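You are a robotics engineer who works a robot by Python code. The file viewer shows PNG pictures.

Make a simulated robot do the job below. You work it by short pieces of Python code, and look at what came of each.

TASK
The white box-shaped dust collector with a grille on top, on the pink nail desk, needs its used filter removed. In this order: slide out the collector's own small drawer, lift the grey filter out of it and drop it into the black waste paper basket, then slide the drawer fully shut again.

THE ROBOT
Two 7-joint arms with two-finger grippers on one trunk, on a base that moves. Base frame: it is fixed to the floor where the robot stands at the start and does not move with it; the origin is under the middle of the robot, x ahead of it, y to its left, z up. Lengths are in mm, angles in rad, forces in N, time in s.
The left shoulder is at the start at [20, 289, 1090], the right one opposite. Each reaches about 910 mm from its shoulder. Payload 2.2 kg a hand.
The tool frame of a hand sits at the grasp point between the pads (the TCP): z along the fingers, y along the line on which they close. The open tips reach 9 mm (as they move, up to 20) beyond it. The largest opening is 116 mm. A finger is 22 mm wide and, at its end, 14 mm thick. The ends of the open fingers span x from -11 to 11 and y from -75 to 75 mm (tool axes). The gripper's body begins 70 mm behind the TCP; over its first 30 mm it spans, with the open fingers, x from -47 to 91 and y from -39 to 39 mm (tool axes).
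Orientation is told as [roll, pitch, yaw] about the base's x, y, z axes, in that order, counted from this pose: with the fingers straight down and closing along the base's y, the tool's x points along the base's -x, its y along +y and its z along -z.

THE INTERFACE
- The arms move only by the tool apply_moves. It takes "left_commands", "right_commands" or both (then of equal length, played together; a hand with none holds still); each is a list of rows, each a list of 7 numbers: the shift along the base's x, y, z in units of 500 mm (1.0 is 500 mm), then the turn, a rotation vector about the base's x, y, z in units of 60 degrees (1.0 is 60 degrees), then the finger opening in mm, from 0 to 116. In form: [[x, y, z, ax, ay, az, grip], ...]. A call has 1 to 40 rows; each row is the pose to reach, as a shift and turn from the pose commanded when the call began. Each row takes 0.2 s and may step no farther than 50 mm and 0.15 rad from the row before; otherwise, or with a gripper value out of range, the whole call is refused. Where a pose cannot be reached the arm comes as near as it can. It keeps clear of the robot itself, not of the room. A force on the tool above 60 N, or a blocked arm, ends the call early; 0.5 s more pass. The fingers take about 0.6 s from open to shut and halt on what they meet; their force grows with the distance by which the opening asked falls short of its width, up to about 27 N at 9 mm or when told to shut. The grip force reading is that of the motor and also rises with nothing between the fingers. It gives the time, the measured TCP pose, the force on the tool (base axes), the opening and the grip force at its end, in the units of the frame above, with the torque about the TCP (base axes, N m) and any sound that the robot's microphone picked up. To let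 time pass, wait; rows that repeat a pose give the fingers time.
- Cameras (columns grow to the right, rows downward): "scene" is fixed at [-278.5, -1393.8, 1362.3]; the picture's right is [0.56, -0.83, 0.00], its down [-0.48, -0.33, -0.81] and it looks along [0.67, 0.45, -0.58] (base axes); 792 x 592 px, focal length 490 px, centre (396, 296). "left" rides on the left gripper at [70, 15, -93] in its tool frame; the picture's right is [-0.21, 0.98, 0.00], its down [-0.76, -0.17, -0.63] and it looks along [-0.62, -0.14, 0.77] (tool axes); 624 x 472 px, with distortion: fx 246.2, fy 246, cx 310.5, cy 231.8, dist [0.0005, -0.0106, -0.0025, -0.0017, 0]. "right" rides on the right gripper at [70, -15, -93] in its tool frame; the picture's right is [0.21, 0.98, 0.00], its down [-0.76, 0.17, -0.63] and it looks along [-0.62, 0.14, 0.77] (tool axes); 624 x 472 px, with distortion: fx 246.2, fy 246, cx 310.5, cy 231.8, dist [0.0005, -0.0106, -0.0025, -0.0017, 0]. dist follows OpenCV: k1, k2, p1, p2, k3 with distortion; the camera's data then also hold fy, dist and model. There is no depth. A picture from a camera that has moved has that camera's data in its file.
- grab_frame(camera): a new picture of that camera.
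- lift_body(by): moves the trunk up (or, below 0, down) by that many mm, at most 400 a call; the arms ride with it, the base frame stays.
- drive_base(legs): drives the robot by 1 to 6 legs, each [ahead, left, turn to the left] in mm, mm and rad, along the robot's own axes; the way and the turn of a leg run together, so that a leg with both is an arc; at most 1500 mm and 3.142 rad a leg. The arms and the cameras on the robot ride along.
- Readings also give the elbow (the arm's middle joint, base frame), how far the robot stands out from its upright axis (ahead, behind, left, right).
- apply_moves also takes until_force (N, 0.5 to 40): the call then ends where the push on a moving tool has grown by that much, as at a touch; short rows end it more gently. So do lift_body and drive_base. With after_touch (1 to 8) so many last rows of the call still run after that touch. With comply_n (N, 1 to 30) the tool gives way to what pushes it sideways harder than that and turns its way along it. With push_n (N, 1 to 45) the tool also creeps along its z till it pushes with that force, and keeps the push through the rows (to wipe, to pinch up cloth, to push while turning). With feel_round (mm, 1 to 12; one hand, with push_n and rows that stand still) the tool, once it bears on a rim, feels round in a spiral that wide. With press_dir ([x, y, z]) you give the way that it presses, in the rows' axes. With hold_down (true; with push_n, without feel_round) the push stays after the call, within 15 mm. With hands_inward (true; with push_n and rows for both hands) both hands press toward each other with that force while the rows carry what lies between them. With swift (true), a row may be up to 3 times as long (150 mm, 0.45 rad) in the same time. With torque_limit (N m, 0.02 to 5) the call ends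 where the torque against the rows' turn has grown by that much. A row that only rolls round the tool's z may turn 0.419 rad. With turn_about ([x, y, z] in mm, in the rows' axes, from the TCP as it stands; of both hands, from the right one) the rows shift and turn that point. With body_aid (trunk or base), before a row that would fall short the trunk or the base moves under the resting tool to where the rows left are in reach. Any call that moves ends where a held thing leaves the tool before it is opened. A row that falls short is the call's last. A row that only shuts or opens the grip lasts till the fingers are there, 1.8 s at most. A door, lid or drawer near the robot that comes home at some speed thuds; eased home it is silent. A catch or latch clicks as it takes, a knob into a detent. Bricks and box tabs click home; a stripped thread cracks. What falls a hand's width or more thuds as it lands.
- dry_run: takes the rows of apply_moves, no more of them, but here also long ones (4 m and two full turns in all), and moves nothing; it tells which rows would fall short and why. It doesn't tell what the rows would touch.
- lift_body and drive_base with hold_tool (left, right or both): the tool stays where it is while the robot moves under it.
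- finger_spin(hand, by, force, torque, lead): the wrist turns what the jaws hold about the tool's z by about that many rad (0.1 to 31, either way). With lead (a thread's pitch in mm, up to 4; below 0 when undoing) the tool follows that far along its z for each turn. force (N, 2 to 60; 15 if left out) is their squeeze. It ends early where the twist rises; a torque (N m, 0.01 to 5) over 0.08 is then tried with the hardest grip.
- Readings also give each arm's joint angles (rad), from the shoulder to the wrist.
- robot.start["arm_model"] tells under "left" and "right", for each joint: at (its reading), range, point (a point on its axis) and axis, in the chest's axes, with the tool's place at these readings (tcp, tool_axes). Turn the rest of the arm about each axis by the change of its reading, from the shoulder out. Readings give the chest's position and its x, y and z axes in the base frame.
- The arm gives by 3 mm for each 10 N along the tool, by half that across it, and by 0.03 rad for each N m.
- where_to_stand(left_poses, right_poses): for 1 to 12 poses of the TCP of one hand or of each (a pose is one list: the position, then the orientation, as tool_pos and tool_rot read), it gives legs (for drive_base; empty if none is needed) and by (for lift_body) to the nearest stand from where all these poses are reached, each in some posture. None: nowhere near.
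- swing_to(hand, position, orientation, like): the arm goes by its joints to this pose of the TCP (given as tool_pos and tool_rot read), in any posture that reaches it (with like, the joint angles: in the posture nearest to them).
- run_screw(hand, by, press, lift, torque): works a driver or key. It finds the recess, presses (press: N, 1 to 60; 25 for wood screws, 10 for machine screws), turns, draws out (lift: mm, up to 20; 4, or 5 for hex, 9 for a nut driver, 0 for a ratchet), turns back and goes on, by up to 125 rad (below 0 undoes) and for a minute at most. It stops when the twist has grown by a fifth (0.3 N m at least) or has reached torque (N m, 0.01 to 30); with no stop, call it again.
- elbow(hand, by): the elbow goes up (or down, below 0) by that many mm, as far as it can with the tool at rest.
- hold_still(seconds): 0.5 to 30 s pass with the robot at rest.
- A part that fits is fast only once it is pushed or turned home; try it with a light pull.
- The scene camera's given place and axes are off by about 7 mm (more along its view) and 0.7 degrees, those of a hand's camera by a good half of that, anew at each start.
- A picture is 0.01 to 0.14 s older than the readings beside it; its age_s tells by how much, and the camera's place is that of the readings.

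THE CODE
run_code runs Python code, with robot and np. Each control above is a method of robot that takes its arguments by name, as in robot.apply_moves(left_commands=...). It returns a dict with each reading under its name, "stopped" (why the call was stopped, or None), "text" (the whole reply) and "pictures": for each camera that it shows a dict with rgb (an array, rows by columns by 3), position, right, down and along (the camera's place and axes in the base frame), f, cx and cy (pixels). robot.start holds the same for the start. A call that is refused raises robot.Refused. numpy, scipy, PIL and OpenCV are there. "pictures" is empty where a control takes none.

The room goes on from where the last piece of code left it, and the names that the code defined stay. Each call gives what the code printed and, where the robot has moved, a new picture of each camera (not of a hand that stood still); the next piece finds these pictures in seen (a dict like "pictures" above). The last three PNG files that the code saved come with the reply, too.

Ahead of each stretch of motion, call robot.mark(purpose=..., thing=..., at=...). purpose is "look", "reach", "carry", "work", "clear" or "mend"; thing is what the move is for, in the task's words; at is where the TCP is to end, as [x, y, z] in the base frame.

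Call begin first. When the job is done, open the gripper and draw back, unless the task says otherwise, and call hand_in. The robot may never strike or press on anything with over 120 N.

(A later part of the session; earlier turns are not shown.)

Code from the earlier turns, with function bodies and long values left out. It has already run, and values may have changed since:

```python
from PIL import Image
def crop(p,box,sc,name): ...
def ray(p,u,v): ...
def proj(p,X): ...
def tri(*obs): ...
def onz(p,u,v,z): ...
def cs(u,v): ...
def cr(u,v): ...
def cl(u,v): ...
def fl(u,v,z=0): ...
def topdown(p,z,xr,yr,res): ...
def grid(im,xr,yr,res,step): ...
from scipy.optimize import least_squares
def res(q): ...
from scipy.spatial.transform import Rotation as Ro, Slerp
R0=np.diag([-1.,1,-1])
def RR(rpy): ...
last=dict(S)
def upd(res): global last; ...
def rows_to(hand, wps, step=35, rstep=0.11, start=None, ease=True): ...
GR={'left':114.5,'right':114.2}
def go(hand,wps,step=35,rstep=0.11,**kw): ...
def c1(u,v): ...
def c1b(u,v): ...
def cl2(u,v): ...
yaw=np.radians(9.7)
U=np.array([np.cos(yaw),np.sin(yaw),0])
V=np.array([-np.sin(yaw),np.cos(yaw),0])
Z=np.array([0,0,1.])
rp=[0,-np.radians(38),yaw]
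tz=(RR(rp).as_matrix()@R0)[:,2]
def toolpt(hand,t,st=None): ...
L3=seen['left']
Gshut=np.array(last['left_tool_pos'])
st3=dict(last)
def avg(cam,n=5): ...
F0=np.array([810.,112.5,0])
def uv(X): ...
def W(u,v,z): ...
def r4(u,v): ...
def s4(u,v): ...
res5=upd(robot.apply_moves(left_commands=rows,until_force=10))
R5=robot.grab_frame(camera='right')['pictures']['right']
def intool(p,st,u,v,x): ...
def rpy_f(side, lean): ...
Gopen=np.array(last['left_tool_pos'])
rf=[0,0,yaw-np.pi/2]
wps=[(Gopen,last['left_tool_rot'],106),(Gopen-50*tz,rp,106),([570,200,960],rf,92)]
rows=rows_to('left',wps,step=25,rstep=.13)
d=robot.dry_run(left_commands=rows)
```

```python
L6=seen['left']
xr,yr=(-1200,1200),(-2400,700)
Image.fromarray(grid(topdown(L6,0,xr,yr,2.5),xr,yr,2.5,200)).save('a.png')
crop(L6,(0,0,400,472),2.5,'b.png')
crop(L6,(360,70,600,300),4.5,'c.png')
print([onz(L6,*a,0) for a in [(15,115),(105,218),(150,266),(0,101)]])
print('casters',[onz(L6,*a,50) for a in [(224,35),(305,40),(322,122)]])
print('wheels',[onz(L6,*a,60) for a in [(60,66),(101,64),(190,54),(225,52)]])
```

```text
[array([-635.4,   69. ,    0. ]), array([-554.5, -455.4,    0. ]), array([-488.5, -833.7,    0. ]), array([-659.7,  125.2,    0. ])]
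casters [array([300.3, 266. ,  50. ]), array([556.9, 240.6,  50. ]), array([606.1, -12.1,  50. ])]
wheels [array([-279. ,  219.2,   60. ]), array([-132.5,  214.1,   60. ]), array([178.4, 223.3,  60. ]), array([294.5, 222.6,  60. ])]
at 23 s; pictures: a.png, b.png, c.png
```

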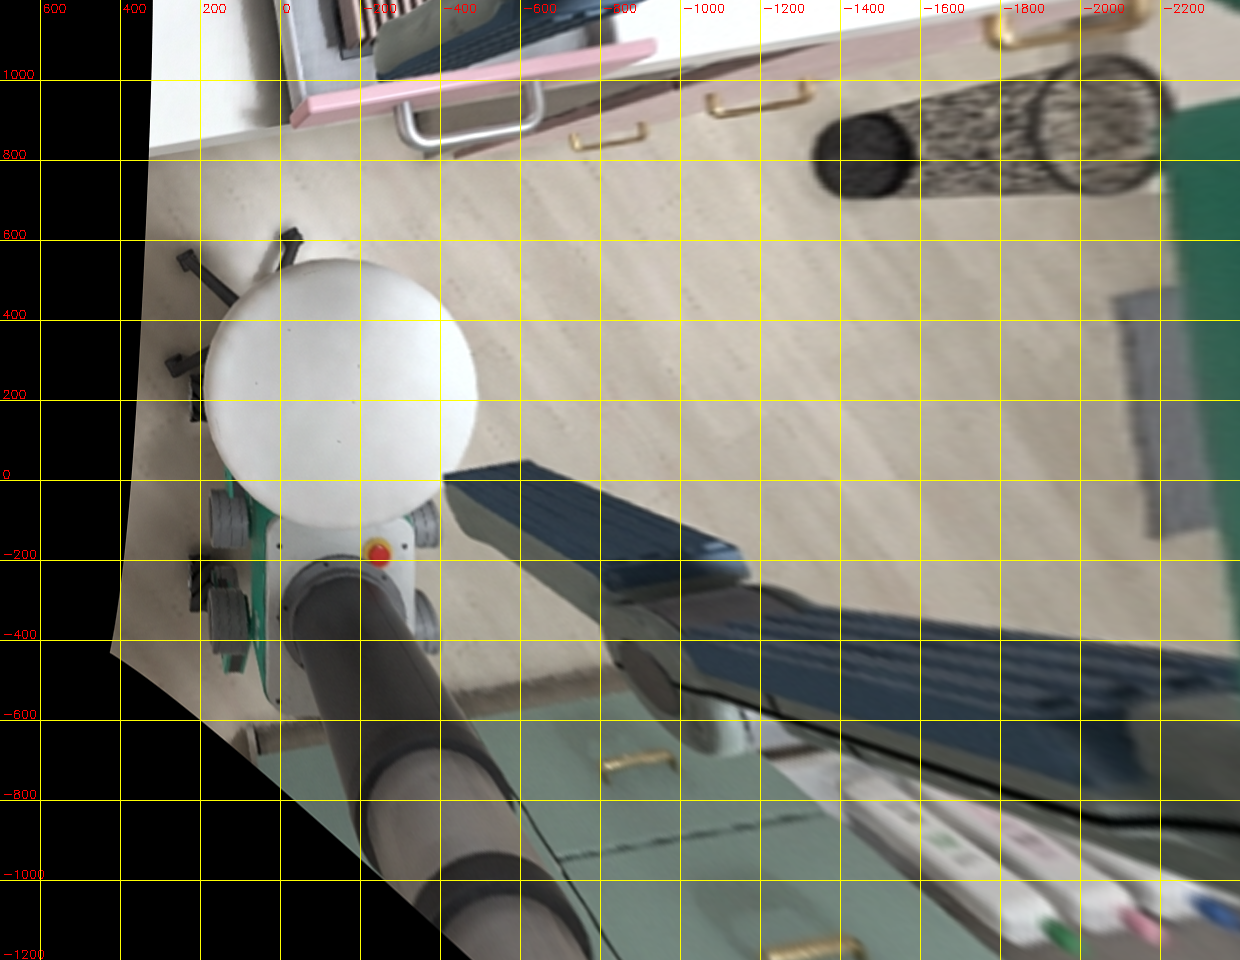

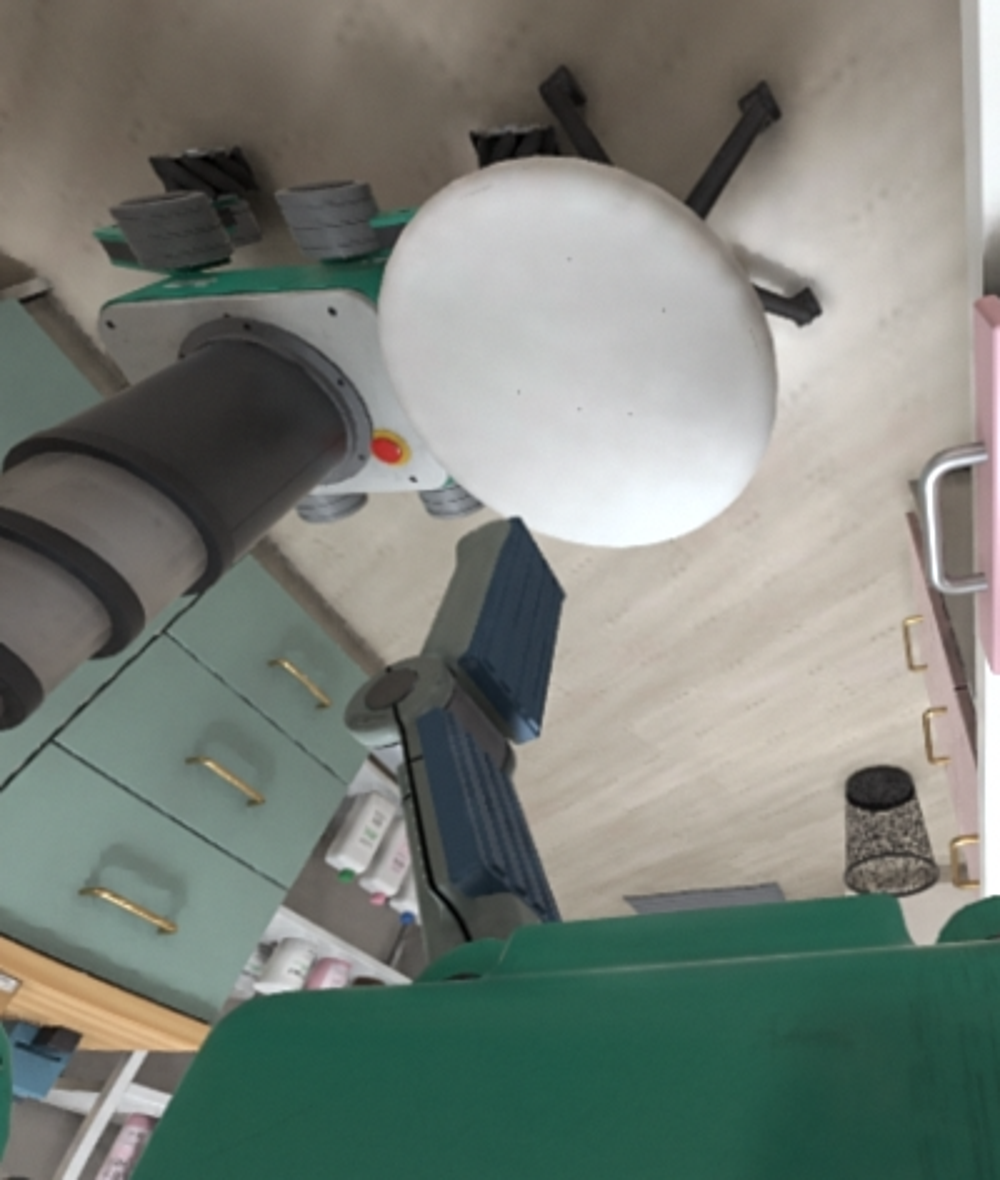

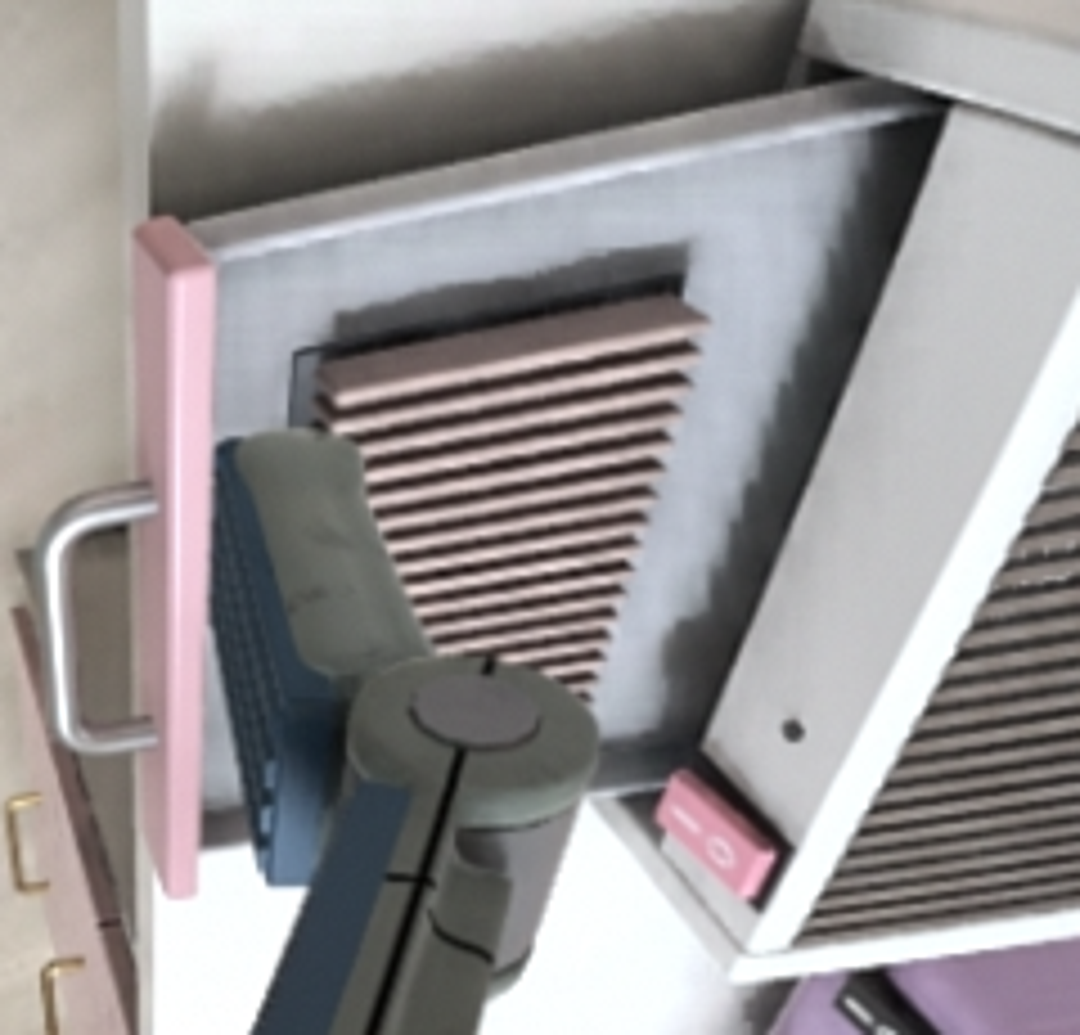

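```python
def leg_between(a,b):
    th=b[2]-a[2]; m=a[2]+th/2; d=np.array(b[:2],float)-a[:2]
    k=1 if abs(th)<1e-6 else (th/2)/np.sin(th/2)
    return [float(k*(np.cos(m)*d[0]+np.sin(m)*d[1])),float(k*(-np.sin(m)*d[0]+np.cos(m)*d[1])),float(th)]
C=np.array([395,65.]); cas=np.array([[178,10],[372,-160],[596,-28],[546,218],[290,262.]])
def segd(p,a,b):
    t=np.clip((p-a)@(b-a)/((b-a)@(b-a)),0,1); return np.linalg.norm(p-a-t*(b-a))
def clear(path):
    for a,b in zip(path,path[1:]):
        lg=leg_between(a,b); x,y,h=a; ds=[];dc=[];dd=[]
        for i in range(50):
            h+=lg[2]/100; x+=(np.cos(h)*lg[0]-np.sin(h)*lg[1])/50; y+=(np.sin(h)*lg[0]+np.cos(h)*lg[1])/50; h+=lg[2]/100
            Rm=np.array([[np.cos(h),-np.sin(h)],[np.sin(h),np.cos(h)]])
            pts=[np.array([x,y])+Rm@[px,py] for px in (-274,-154,154,274) for py in (-228,-140,140,228)]
            ds.append(min(min(segd(p,C,c)-15,np.linalg.norm(p-c)-30) for p in pts for c in cas))
            dc.append(min(p@U[:2]+541 for p in pts)); dd.append(min(650-p@U[:2] for p in pts))
        print(np.round(lg,2),'stool',round(min(ds)),'cabinet handles',round(min(dc)),'desk',round(min(dd)))
# cabinet door plane from the vertical seam between its doors
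print('seam dir',[onz(L6,u/2.5,v/2.5,0) for u,v in [(248,556),(165,632),(55,740)]])
print('foot',onz(L6,47/2.5,283/2.5,0)@U,'plinth',onz(L6,268/2.5,538/2.5,0)@U,onz(L6,385/2.5,665/2.5,0)@U,'door bottom',[onz(L6,248/2.5,556/2.5,z)@U for z in (50,80,100)])
path=[(0.3,-5.1,0),(-165,-90,0.175),(-125,-315,0.175),(0,-480,0.09),(210,-520,0)]
clear(path)
```

```text
seam dir [array([-603.7, -482.7,    0. ]), array([-948.7, -699. ,    0. ]), array([-1600.6, -1117.4,     0. ])]
foot -592.0300256284706 plinth -598.1925938047413 -597.2159320048646 door bottom [np.float64(-615.0691234006558), np.float64(-578.3269651786228), np.float64(-553.8209604052964)]
[-172.31  -70.22    0.18] stool 14 cabinet handles 88 desk 346
[ 2.1000e-01 -2.2853e+02  0.0000e+00] stool 51 cabinet handles 88 desk 551
[ 1.0214e+02 -1.8012e+02 -8.0000e-02] stool 60 cabinet handles 92 desk 440
[ 2.0806e+02 -4.9420e+01 -9.0000e-02] stool 65 cabinet handles 173 desk 222
at 23 s; pictures: none, as the robot has not moved
```

```python
legs=[leg_between(a,b) for a,b in zip(path,path[1:])]
robot.mark(purpose='reach',thing='the grey filter',at=[780,-315,960])
res7=upd(robot.drive_base(legs=legs)); print(res7['text'])
```

```text
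t: 28.8
left_tool_pos: [772.1, -313.2, 960.4]
left_tool_rot: [-0.001, -0.009, -1.404]
left_contact_force: [0.0, -0.4, -0.4]
left_moment: [-0.01, -0.01, 0.02]
left_width: 90.8
left_grasp_force: 0.0
left_joint angles: [2.136, 0.422, 0.909, 1.485, -0.997, -1.255, -0.604]
left_elbow: [519.6, -98.0, 1258.1]
right_tool_pos: [759.2, -690.8, 987.9]
right_tool_rot: [-0.001, 0.002, 0.0]
right_contact_force: [0.0, 0.6, 0.6]
right_moment: [0.0, -0.01, 0.0]
right_width: 114.2
right_grasp_force: 0.0
right_joint angles: [2.45, 0.033, 0.347, 1.499, -0.291, -1.005, 0.41]
right_elbow: [473.8, -801.6, 1350.9]
trunk travel left (down, up): [-234.0, 256.0]
robot x, y, heading: [201.4, -515.2, 0.005]
stands out: [633.0, 294.0, 500.0, 353.0]
chest position: [205.5, -513.4, 1088.8]
chest axes: [[1.0, -0.0007, -0.0045], [0.0007, 1.0, -0.0007], [0.0045, 0.0007, 1.0]]
at 29 s; pictures: scene, right, left
```

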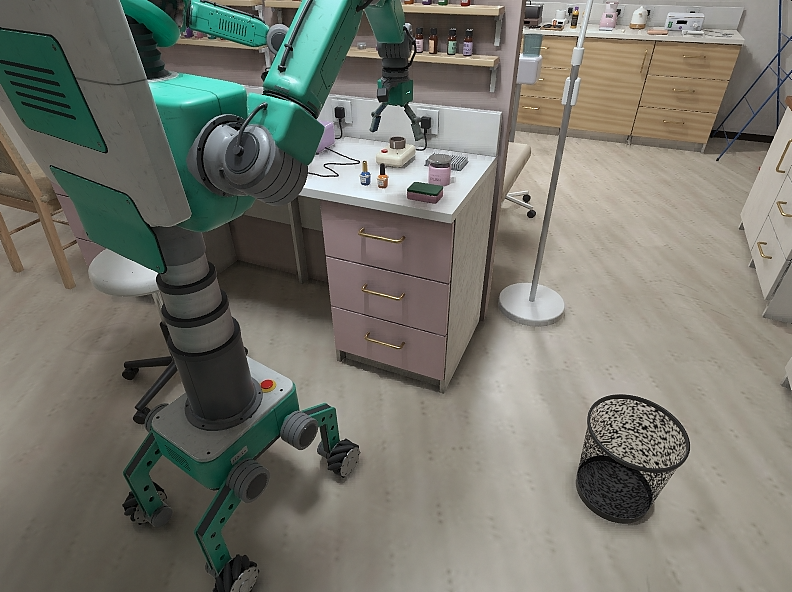

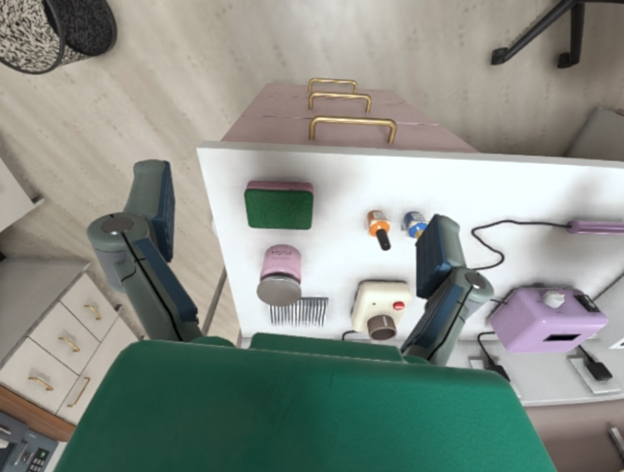

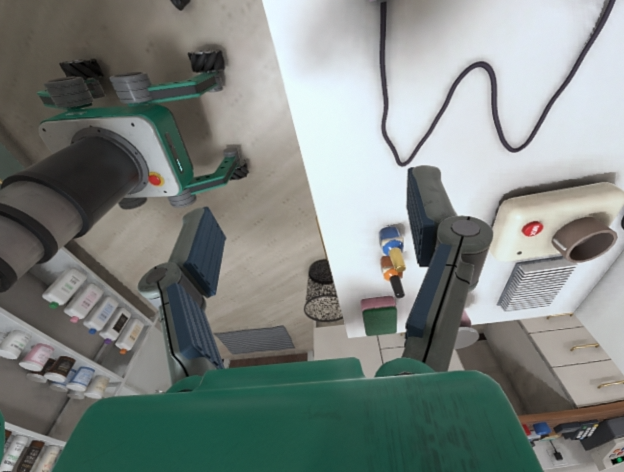

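```python
L7,R7=seen['left'],seen['right']
def l6(u,v): return (L6,360+u/4.5-.5,70+v/4.5-.5)
def r5(u,v): return (R5,340+u/6-.5,200+v/6-.5)
X,e=tri(l6(340,403),r5(897,332)); print('corner',uv(X),e,[uv(onz(*l6(*a),X[2])) for a in [(340,403),(708,320),(597,692)]])
tgt=W(-66,-11,880)
d=robot.dry_run(left_commands=rows_to('left',[(tgt,rf,92),(W(-66,-11,793),rf,92)])); print(d['text'])
if 'every row' in d['text']:
    robot.mark(purpose='reach',thing='the grey filter',at=tgt.tolist())
    res8=go('left',[(tgt,rf,92)],step=30)
```

```text
corner [-96.1  58.1 791.6] [2.1, 2.1] [array([-93.9,  57. , 791.6]), array([-10.2,  59.7, 791.6]), array([ -9.1, -54. , 791.6])]
every row is in reach
t: 32.6
left_tool_pos: [745.2, 90.7, 879.2]
left_tool_rot: [0.0, 0.0, -1.402]
left_contact_force: [0.4, -0.2, 0.0]
left_moment: [-0.03, -0.01, 0.0]
left_width: 90.8
left_grasp_force: 0.0
left_joint angles: [2.094, 1.019, 0.705, 1.243, -1.176, -1.283, -1.353]
left_elbow: [409.8, 74.3, 1174.5]
right_tool_pos: [759.5, -690.4, 987.7]
right_tool_rot: [-0.001, 0.002, 0.0]
right_contact_force: [0.0, 0.3, -0.8]
right_moment: [0.01, 0.03, 0.0]
right_width: 114.2
right_grasp_force: 0.0
right_joint angles: [2.447, 0.038, 0.346, 1.501, -0.293, -1.002, 0.408]
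right_elbow: [475.9, -806.4, 1353.0]
left joints allow a turn about the tool's z of: [1.571, -5.411]
trunk travel left (down, up): [-234.0, 256.0]
robot x, y, heading: [201.4, -515.1, 0.005]
stands out: [614.0, 294.0, 702.0, 352.0]
chest position: [206.3, -508.9, 1089.7]
chest axes: [[1.0, -0.0006, -0.0044], [0.0006, 1.0, -0.0029], [0.0044, 0.0029, 1.0]]
at 33 s; pictures: scene, left
```

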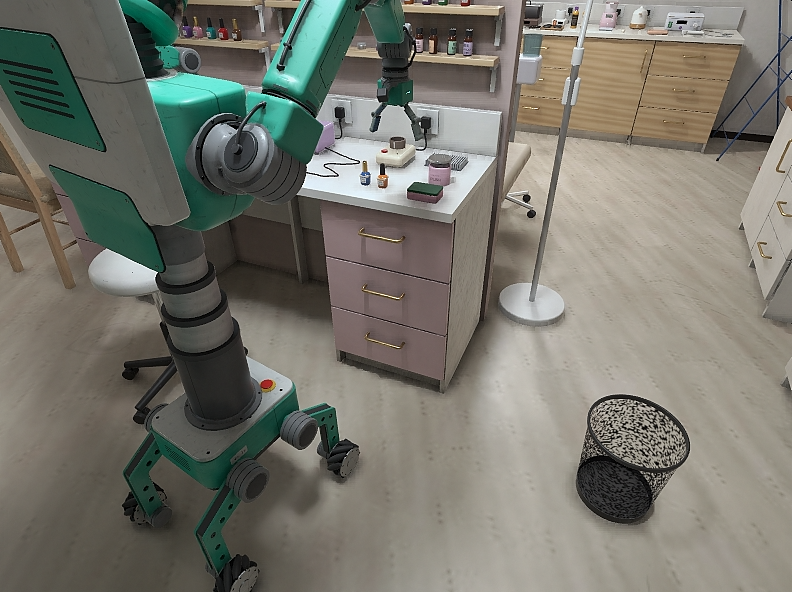

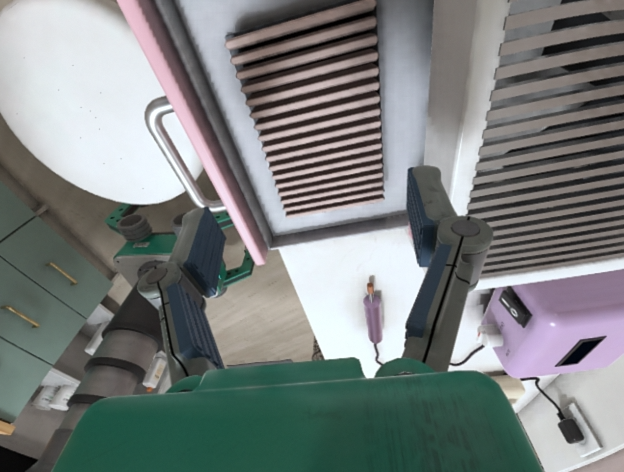

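```python
L8=seen['left']; st8=dict(last)
crop(L8,(130,0,530,280),3,'a.png')
def topuv(p,z,ur,vr,res,step=20):
    q=dict(p); M=np.array([U,V,Z])
    q['position']=M@(p['position']-F0)
    for k in ('right','down','along'): q[k]=M@p[k]
    return grid(topdown(q,z,ur,vr,res),ur,vr,res,step)
ur,vr=(-180,40),(-120,120)
Image.fromarray(np.vstack([np.hstack([topuv(p,z,ur,vr,.45) for p in (L6,L8)]) for z in (792,799)])).save('b.png')
```

```text
at 33 s; pictures: a.png, b.png
```

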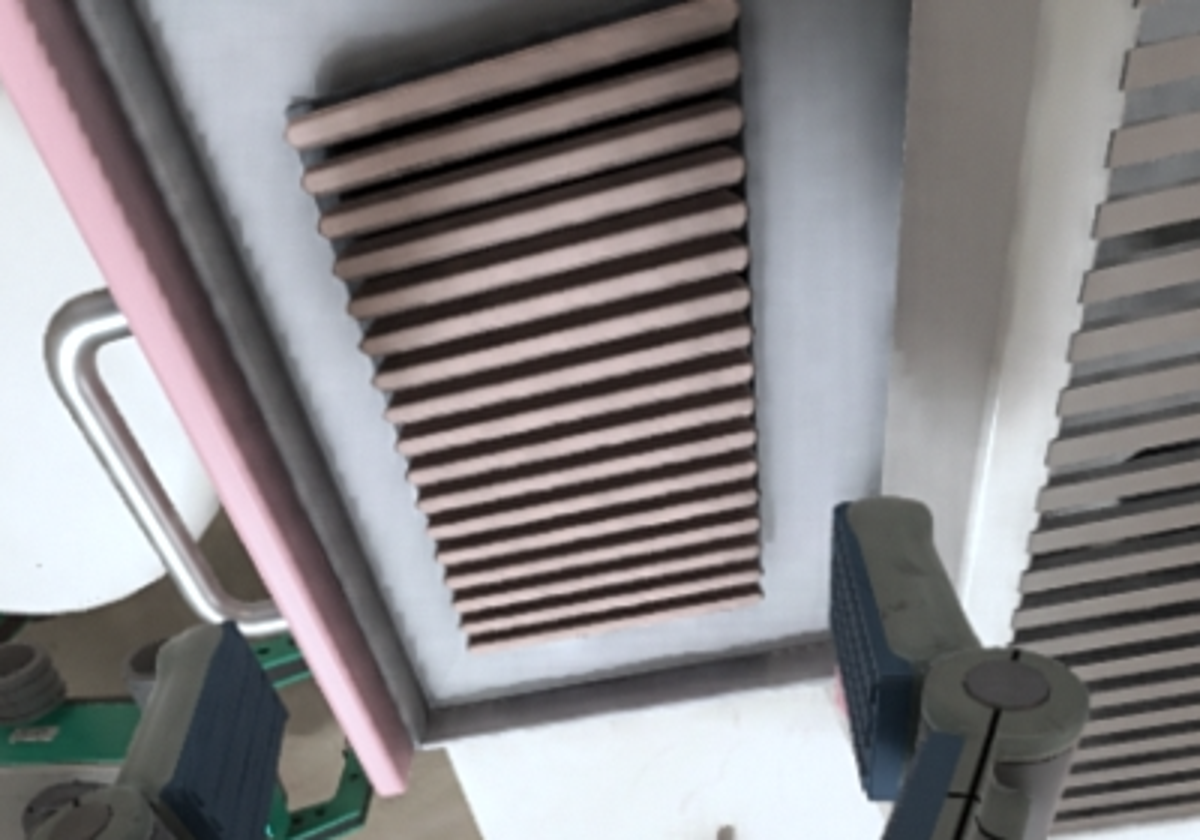

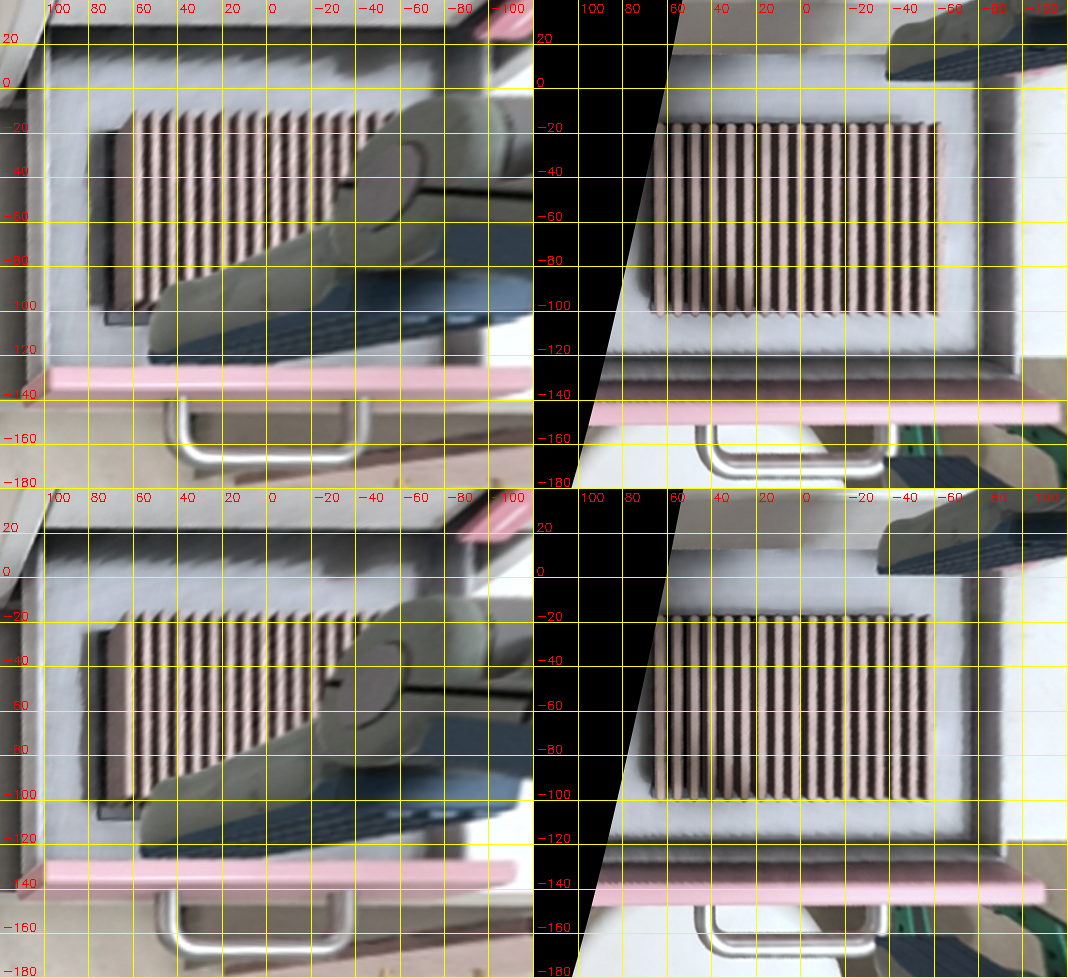

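```python
def l8(u,v): return (L8,130+u/3-.5,v/3-.5)
print('face low',[uv(onz(*l8(*a),808)) for a in [(908,50),(883,450)]],'top',[uv(onz(*l8(*a),851)) for a in [(1038,50),(980,450)]])
tgt=W(-59.5,4,826)
robot.mark(purpose='reach',thing='the grey filter',at=tgt.tolist())
res9=go('left',[(W(-60.5,2,868),rf,92),(tgt,rf,92)],step=10,until_force=4)
print(uv(last['left_tool_pos']))
```

```text
face low [array([  9.4,  52. , 808. ]), array([  9.4, -18.2, 808. ])] top [array([  9.4,  50.6, 851. ]), array([  9.2,  -1.4, 851. ])]
t: 35.4
left_tool_pos: [751.5, 105.4, 826.0]
left_tool_rot: [0.0, 0.0, -1.402]
left_contact_force: [-0.4, 0.0, 0.1]
left_moment: [-0.01, -0.01, -0.01]
left_width: 90.8
left_grasp_force: 0.0
left_joint angles: [1.965, 0.991, 0.696, 1.155, -1.133, -1.183, -1.419]
left_elbow: [428.9, 69.4, 1152.4]
right_tool_pos: [759.7, -690.3, 987.7]
right_tool_rot: [-0.001, 0.002, 0.0]
right_contact_force: [0.4, 0.4, 0.2]
right_moment: [0.04, -0.02, -0.01]
right_width: 114.2
right_grasp_force: 0.0
right_joint angles: [2.449, 0.038, 0.346, 1.501, -0.293, -1.002, 0.408]
right_elbow: [475.9, -806.4, 1353.0]
left joints allow a turn about the tool's z of: [1.571, -5.411]
trunk travel left (down, up): [-234.0, 256.0]
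robot x, y, heading: [201.4, -515.1, 0.005]
stands out: [614.0, 294.0, 716.0, 352.0]
chest position: [206.5, -508.8, 1089.7]
chest axes: [[1.0, -0.0006, -0.0046], [0.0006, 1.0, -0.003], [0.0046, 0.003, 1.0]]
[-58.9   2.9 826. ]
at 35 s; pictures: scene, left
```

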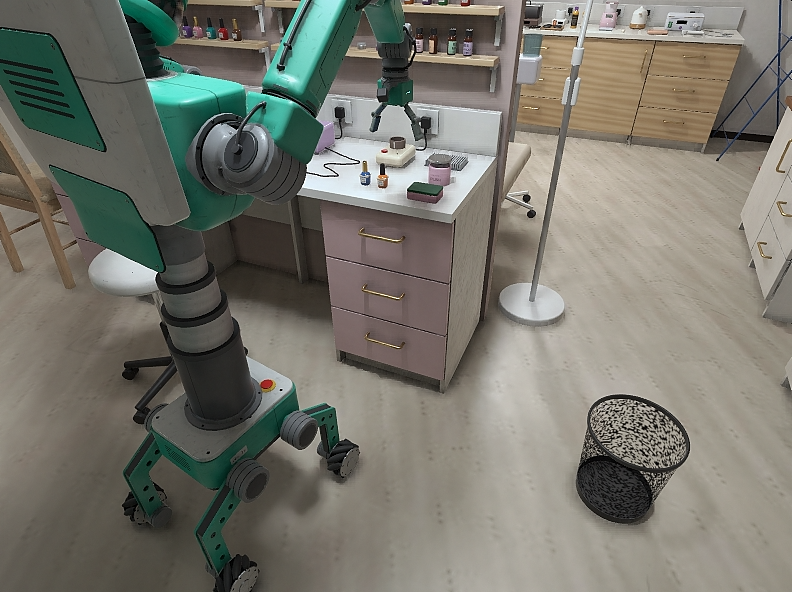

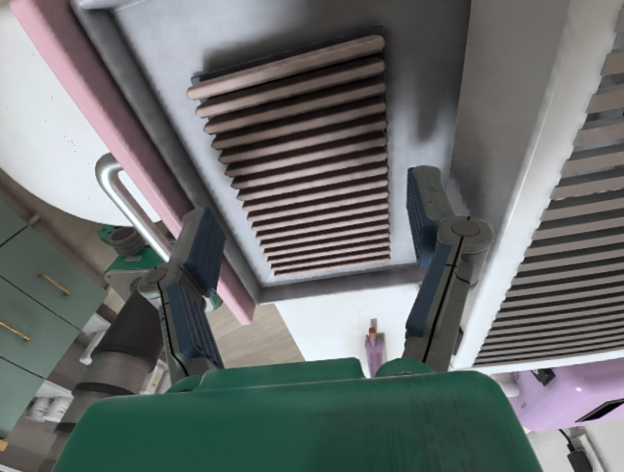

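```python
L9=seen['left']
for a,b in [((288,133),(188,93)),((470,647),(275,278)),((762,597),(390,259)),((738,8),(384,41))]:
    X,e=tri(l8(*a),(L9,*b)); print(uv(X),e)
for a in [(208,207),(410,168)]:
    print('tip',uv(toolpt('left',intool(L9,last,*a,11))))
for a in [(226,237),(407,206)]:
    print('tip',uv(toolpt('left',intool(L9,last,*a,-11))))
print('floor corner',uv(tri(l8(430,707),(L9,262,287))[0]))
```

```text
[-100.6   63.9  795.8] [0.1, 0.1]
[-96.  -50.5 808.1] [0.8, 0.8]
[-16.7 -55.4 802.3] [0.8, 0.8]
[-15.3  63.6 795.5] [0.6, 0.6]
tip [-111.6   13.9  809.9]
tip [ -7.6  13.8 810.3]
tip [-111.7   -8.1  809.3]
tip [ -8.3  -8.2 810. ]
floor corner [-123.1  -88.7  782.1]
at 35 s; pictures: none, as the robot has not moved
```

```python
tgt=W(-58.9,3,796)
robot.mark(purpose='reach',thing='the grey filter',at=tgt.tolist())
res10=go('left',[(tgt,rf,92)],step=5,until_force=4)
print(uv(last['left_tool_pos']))
if res10['stopped'] is None:
    res10=upd(robot.apply_moves(left_commands=[[0,0,0,0,0,0,74]])); GR['left']=74; print(res10['text'])
```

```text
t: 37.2
left_tool_pos: [752.9, 105.5, 796.4]
left_tool_rot: [0.0, -0.002, -1.402]
left_contact_force: [0.4, 0.1, -0.2]
left_moment: [0.01, -0.02, 0.04]
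left_width: 90.8
left_grasp_force: 0.0
left_joint angles: [1.899, 0.97, 0.695, 1.126, -1.11, -1.127, -1.435]
left_elbow: [439.9, 63.7, 1140.0]
right_tool_pos: [759.2, -690.8, 986.1]
right_tool_rot: [-0.001, 0.002, 0.0]
right_contact_force: [0.6, 0.1, -0.1]
right_moment: [0.03, -0.05, 0.02]
right_width: 114.2
right_grasp_force: 0.1
right_joint angles: [2.449, 0.038, 0.346, 1.501, -0.293, -1.002, 0.408]
right_elbow: [475.9, -806.4, 1353.0]
left joints allow a turn about the tool's z of: [1.571, -5.411]
trunk travel left (down, up): [-234.0, 256.0]
robot x, y, heading: [201.4, -515.1, 0.005]
stands out: [614.0, 294.0, 717.0, 352.0]
chest position: [206.6, -508.8, 1089.7]
chest axes: [[1.0, -0.0006, -0.0047], [0.0006, 1.0, -0.0029], [0.0047, 0.0029, 1.0]]
[-57.5   2.7 796.4]
t: 38.0
left_tool_pos: [752.6, 105.4, 796.1]
left_tool_rot: [-0.002, -0.002, -1.402]
left_contact_force: [-0.3, 0.3, -0.1]
left_mean force: [0.22, 0.43, -0.26]
left_moment: [0.03, -0.02, 0.0]
left_width: 83.8
left_grasp_force: 26.9
left_joint angles: [1.897, 0.97, 0.695, 1.126, -1.108, -1.127, -1.435]
left_elbow: [439.9, 63.7, 1140.0]
right_tool_pos: [759.0, -690.9, 986.2]
right_tool_rot: [-0.001, 0.002, 0.0]
right_contact_force: [0.8, -0.2, 0.3]
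right_mean force: [-0.06, 0.19, -0.08]
right_moment: [0.02, -0.01, 0.01]
right_width: 114.2
right_grasp_force: 0.0
right_joint angles: [2.449, 0.038, 0.346, 1.501, -0.293, -1.002, 0.408]
right_elbow: [475.9, -806.4, 1353.0]
left joints allow a turn about the tool's z of: [1.571, -5.411]
trunk travel left (down, up): [-234.0, 256.0]
robot x, y, heading: [201.4, -515.1, 0.005]
stands out: [614.0, 294.0, 717.0, 352.0]
chest position: [206.4, -508.9, 1089.7]
chest axes: [[1.0, -0.0006, -0.0045], [0.0006, 1.0, -0.0029], [0.0045, 0.0029, 1.0]]
at 38 s; pictures: scene, left
```

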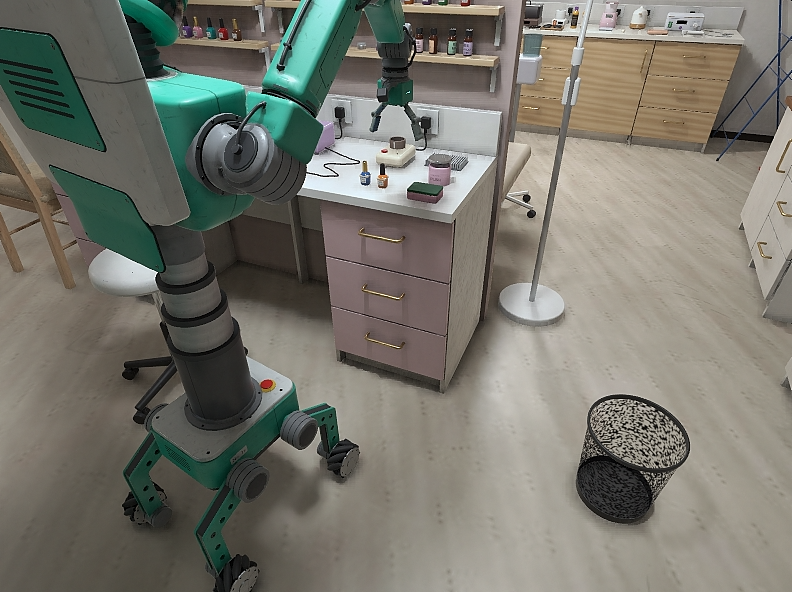

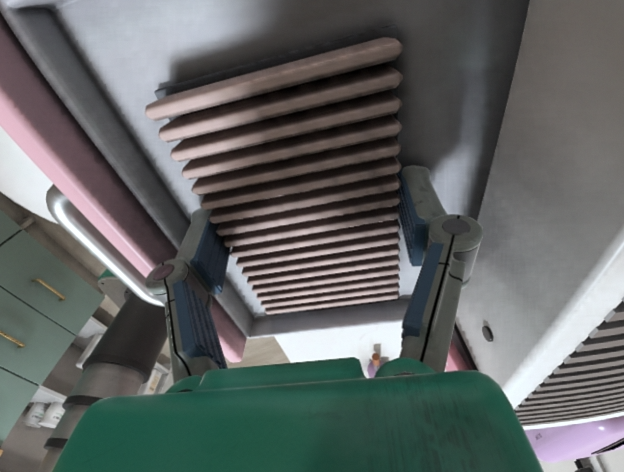

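```python
p=np.array(last['left_tool_pos'])
carry=np.array([201.4+460,-515+482,950])
robot.mark(purpose='carry',thing='the grey filter',at=carry.tolist())
rows=rows_to('left',[(p+8*Z-.5*U,rf,74),(p+20*Z-2*U,rf,74),(p+36*Z-4*U,rf,74),(p+60*Z-12*U,rf,74),(carry,rf,74)],step=25)
res11=upd(robot.apply_moves(left_commands=rows)); print(res11['text'])
print('basket from R7',[onz(R7,*a,0) for a in [(117,30),(85,56),(60,30),(88,24)]],[onz(R7,*a,276) for a in [(63,35),(35,73),(0,62),(52,0)]])
```

```text
t: 41.0
left_tool_pos: [659.1, -32.6, 949.3]
left_tool_rot: [0.0, 0.004, -1.4]
left_contact_force: [0.2, -0.1, -1.3]
left_moment: [0.01, 0.01, 0.02]
left_width: 83.8
left_grasp_force: 26.7
left_joint angles: [2.452, 1.138, 0.654, 1.826, -1.276, -1.412, -0.894]
left_elbow: [347.4, 96.6, 1206.5]
right_tool_pos: [758.9, -691.2, 986.2]
right_tool_rot: [-0.001, 0.002, 0.0]
right_contact_force: [0.1, 0.3, 0.0]
right_moment: [-0.01, 0.01, 0.05]
right_width: 114.2
right_grasp_force: 0.1
right_joint angles: [2.447, 0.037, 0.346, 1.497, -0.293, -1.005, 0.407]
right_elbow: [479.5, -803.3, 1351.7]
left joints allow a turn about the tool's z of: [2.094, -5.585]
trunk travel left (down, up): [-234.0, 256.0]
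robot x, y, heading: [201.4, -515.1, 0.005]
stands out: [614.0, 294.0, 694.0, 352.0]
chest position: [205.0, -509.8, 1090.8]
chest axes: [[1.0, -0.0006, -0.0039], [0.0006, 1.0, -0.0024], [0.0039, 0.0024, 1.0]]
basket from R7 [array([  823.3, -1356.6,     0. ]), array([  925.9, -1490.7,     0. ]), array([  859.7, -1556.1,     0. ]), array([  824.4, -1452.1,     0. ])] [array([  826.5, -1335.1,   276. ]), array([  935.6, -1447.8,   276. ]), array([  922.7, -1542.1,   276. ]), array([  754. , -1340.4,   276. ])]
at 41 s; pictures: scene, left
```

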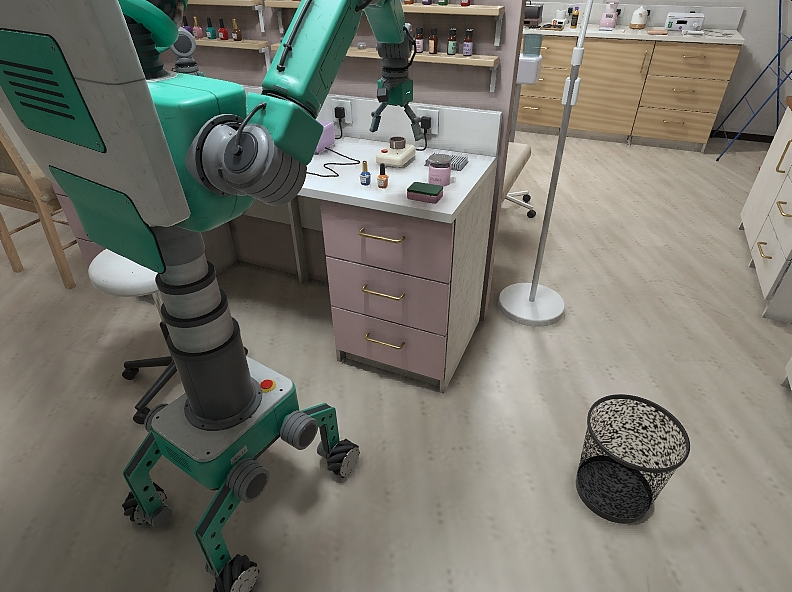

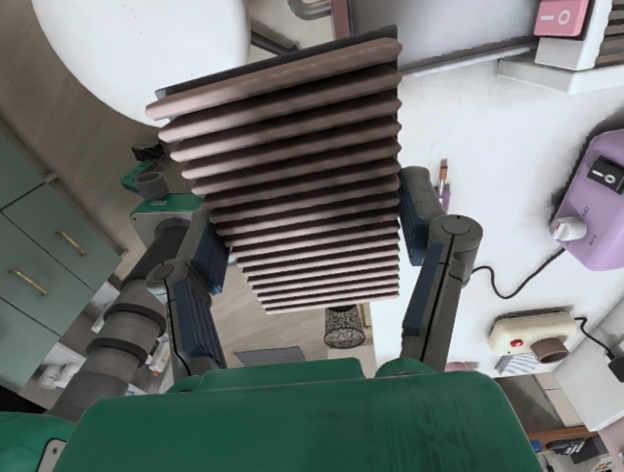

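```python
B=np.array([818,-1452.])
a=tuple(last['robot x, y, heading']); b=(B[0]-481,B[1]+460,-np.pi/2)
path=[a,((a[0]+b[0])/2,(a[1]+b[1])/2,(a[2]+b[2])/2),b]
clear(path)
robot.mark(purpose='carry',thing='the grey filter',at=[818,-1452,950])
res12=upd(robot.drive_base(legs=[leg_between(a,b) for a,b in zip(path,path[1:])])); print(res12['text'])
```

```text
[ 157.19 -200.06   -0.79] stool 103 cabinet handles 335 desk 142
[252.69 -29.68  -0.79] stool 243 cabinet handles 339 desk 164
t: 45.9
left_tool_pos: [818.6, -1447.1, 949.7]
left_tool_rot: [-0.001, 0.002, -2.958]
left_contact_force: [1.0, -0.3, 0.4]
left_moment: [0.0, 0.0, 0.03]
left_width: 83.8
left_grasp_force: 26.0
left_joint angles: [2.45, 1.14, 0.654, 1.824, -1.276, -1.412, -0.895]
left_elbow: [949.2, -1133.6, 1206.6]
right_tool_pos: [161.2, -1551.5, 986.7]
right_tool_rot: [-0.003, 0.003, -1.563]
right_contact_force: [-1.1, -0.3, 1.0]
right_moment: [-0.01, -0.03, -0.02]
right_width: 114.2
right_grasp_force: 0.0
right_joint angles: [2.447, 0.037, 0.346, 1.497, -0.293, -1.005, 0.408]
right_elbow: [45.1, -1265.9, 1352.0]
trunk travel left (down, up): [-234.0, 256.0]
robot x, y, heading: [336.3, -992.8, -1.566]
stands out: [614.0, 306.0, 694.0, 352.0]
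chest position: [339.0, -995.0, 1089.1]
chest axes: [[0.007, -1.0, -0.004], [1.0, 0.007, -0.0026], [0.0026, -0.004, 1.0]]
at 46 s; pictures: scene, right, left
```

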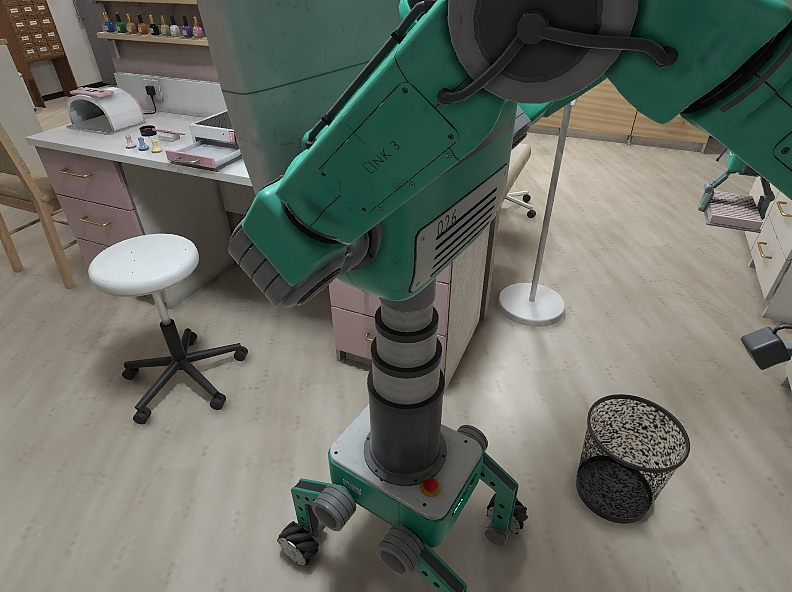

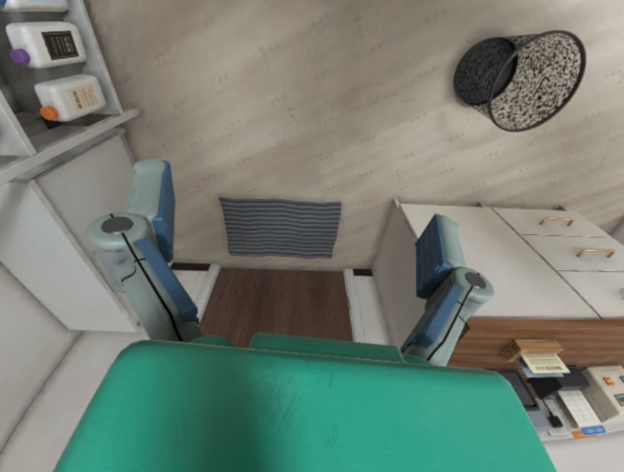

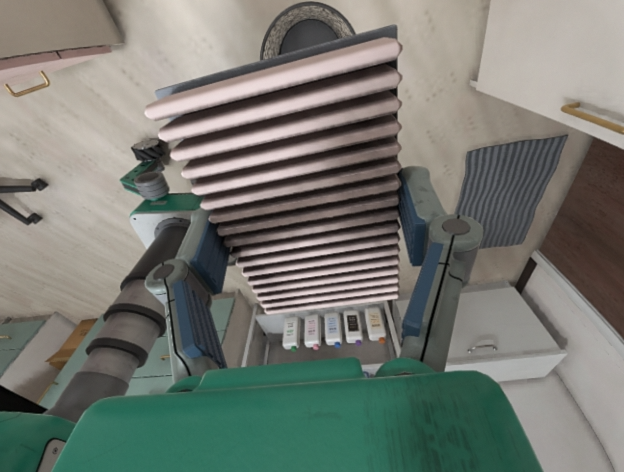

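```python
L12,R12=seen['left'],seen['right']
pts=np.array([onz(L12,*a,276)[:2] for a in [(261,55),(270,25),(290,6),(310,2),(335,9),(354,31)]]+[onz(R12,*a,276)[:2] for a in [(488,100),(503,60),(557,30),(586,58),(567,104),(514,131)]])
f=least_squares(lambda q:np.hypot(*(pts-q[:2]).T)-q[2],[818,-1452,130]); print(f.x,f.fun.round())
rb=last['left_tool_rot']
for z in (420,370,320):
    print(z,robot.dry_run(left_commands=rows_to('left',[([818,-1450,z],rb,74)]))['text'])
```

```text
[  805.8474599  -1448.28484644   134.4063418 ] [-0.  4.  6.  3.  3. -1. -0.  7. -6. -7. -4. -5.]
420 every row is in reach
370 every row is in reach
320 left hand would fall short: row 17, 18 (row 17: the arm is stretched; short by 9.0 mm and 0.0 rad; the last pose is in reach with the trunk moved by -150.0 mm; with body_aid the robot looks for a place from which the rows are in reach)
at 46 s; pictures: scene
```

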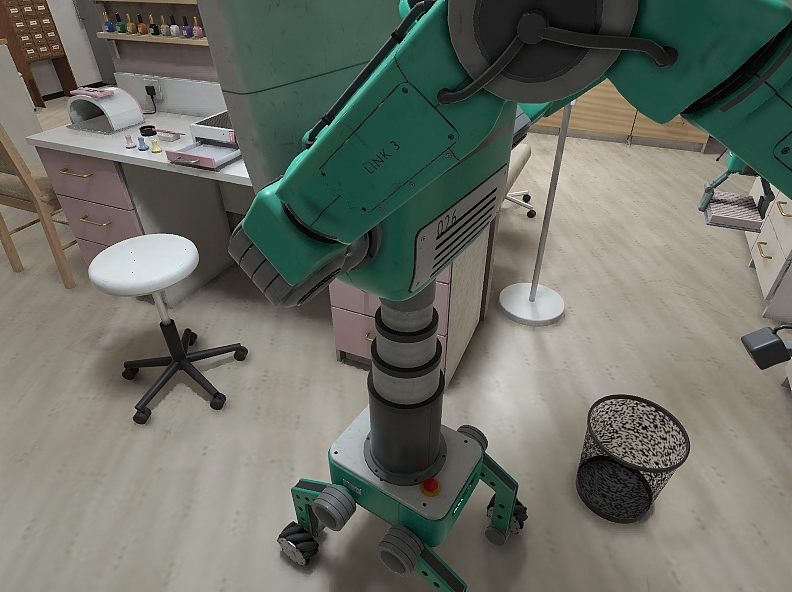

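```python
tgt=[809,-1447,362]
robot.mark(purpose='carry',thing='the grey filter',at=tgt)
res13=go('left',[(tgt,rb,74)],step=35)
crop(res13['pictures']['scene'],(540,300,760,540),4,'a.png') if 'scene' in res13['pictures'] else None
```

```text
t: 49.8
left_tool_pos: [808.7, -1447.5, 359.9]
left_tool_rot: [-0.001, 0.002, -2.958]
left_contact_force: [-0.2, -0.2, -0.9]
left_moment: [0.0, -0.02, -0.02]
left_width: 83.8
left_grasp_force: 27.2
left_joint angles: [0.77, 0.382, 1.068, 0.288, -0.937, -0.637, -1.606]
left_elbow: [736.8, -1240.8, 828.9]
right_tool_pos: [160.8, -1551.4, 986.8]
right_tool_rot: [-0.003, 0.003, -1.563]
right_contact_force: [-0.1, 1.0, -0.4]
right_moment: [0.0, -0.01, 0.03]
right_width: 114.2
right_grasp_force: 0.0
right_joint angles: [2.449, 0.035, 0.347, 1.499, -0.293, -1.005, 0.408]
right_elbow: [46.4, -1269.7, 1352.7]
left joints allow a turn about the tool's z of: [1.396, -4.712]
trunk travel left (down, up): [-234.0, 256.0]
robot x, y, heading: [336.2, -992.7, -1.566]
stands out: [614.0, 306.0, 568.0, 353.0]
chest position: [336.6, -996.5, 1090.1]
chest axes: [[0.0074, -1.0, -0.0043], [1.0, 0.0074, -0.0015], [0.0016, -0.0043, 1.0]]
at 50 s; pictures: scene, left
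```

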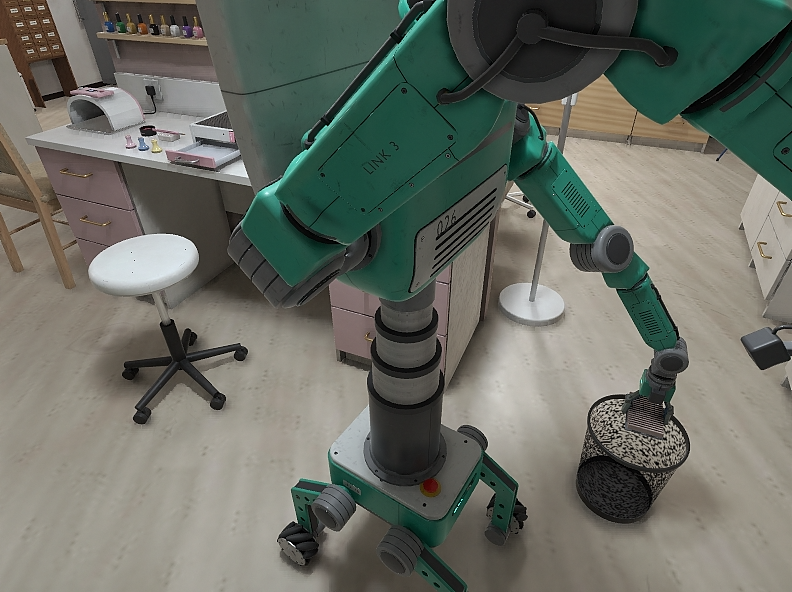

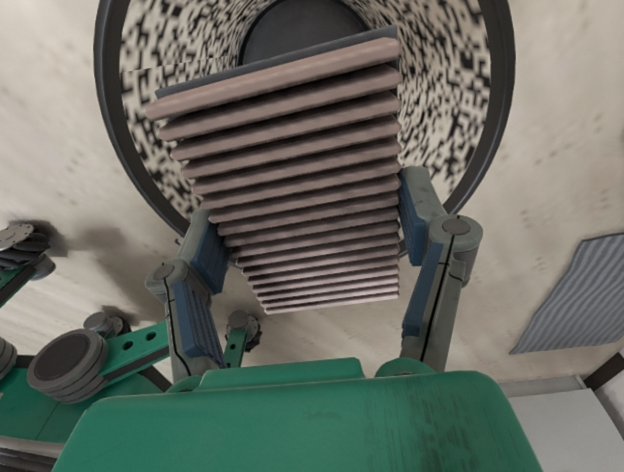

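```python
L13=seen['left']
pts=np.array([onz(L13,*a,276)[:2] for a in [(99,2),(94,60),(112,145),(160,213),(505,2),(515,60),(503,140),(462,207)]])
f=least_squares(lambda q:np.hypot(*(pts-q[:2]).T)-q[2],[818,-1452,130]); print(f.x,f.fun.round())
if np.linalg.norm(f.x[:2]-last['left_tool_pos'][:2])<25:
    robot.mark(purpose='clear',thing='the grey filter',at=last['left_tool_pos'])
    res14=upd(robot.apply_moves(left_commands=[[0,0,0,0,0,0,108]])); GR['left']=108; print(res14['text'])
```

```text
[  807.14687495 -1445.16530426   140.99842728] [ 0.  0.  1. -2. -2. -0.  2.  0.]
t: 50.8
left_tool_pos: [808.5, -1447.7, 360.1]
left_tool_rot: [-0.003, 0.002, -2.958]
left_contact_force: [-0.3, 1.3, 0.2]
left_mean force: [-0.29, -0.16, -0.14]
left_moment: [0.0, -0.02, 0.0]
left_width: 106.7
left_grasp_force: 0.1
left_joint angles: [0.77, 0.382, 1.068, 0.288, -0.935, -0.639, -1.607]
left_elbow: [736.8, -1240.8, 828.9]
right_tool_pos: [161.1, -1551.5, 986.7]
right_tool_rot: [-0.003, 0.003, -1.563]
right_contact_force: [0.6, 0.0, 0.2]
right_mean force: [0.08, -0.14, 0.39]
right_moment: [0.01, -0.03, 0.02]
right_width: 114.2
right_grasp_force: 0.1
right_joint angles: [2.449, 0.035, 0.347, 1.497, -0.291, -1.005, 0.41]
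right_elbow: [47.2, -1266.4, 1353.1]
left joints allow a turn about the tool's z of: [1.396, -4.712]
trunk travel left (down, up): [-234.0, 256.0]
robot x, y, heading: [336.3, -992.7, -1.566]
stands out: [614.0, 306.0, 568.0, 352.0]
chest position: [336.7, -996.5, 1090.1]
chest axes: [[0.0073, -1.0, -0.0043], [1.0, 0.0073, -0.0016], [0.0016, -0.0043, 1.0]]
heard: thud
at 51 s; pictures: scene, left
```

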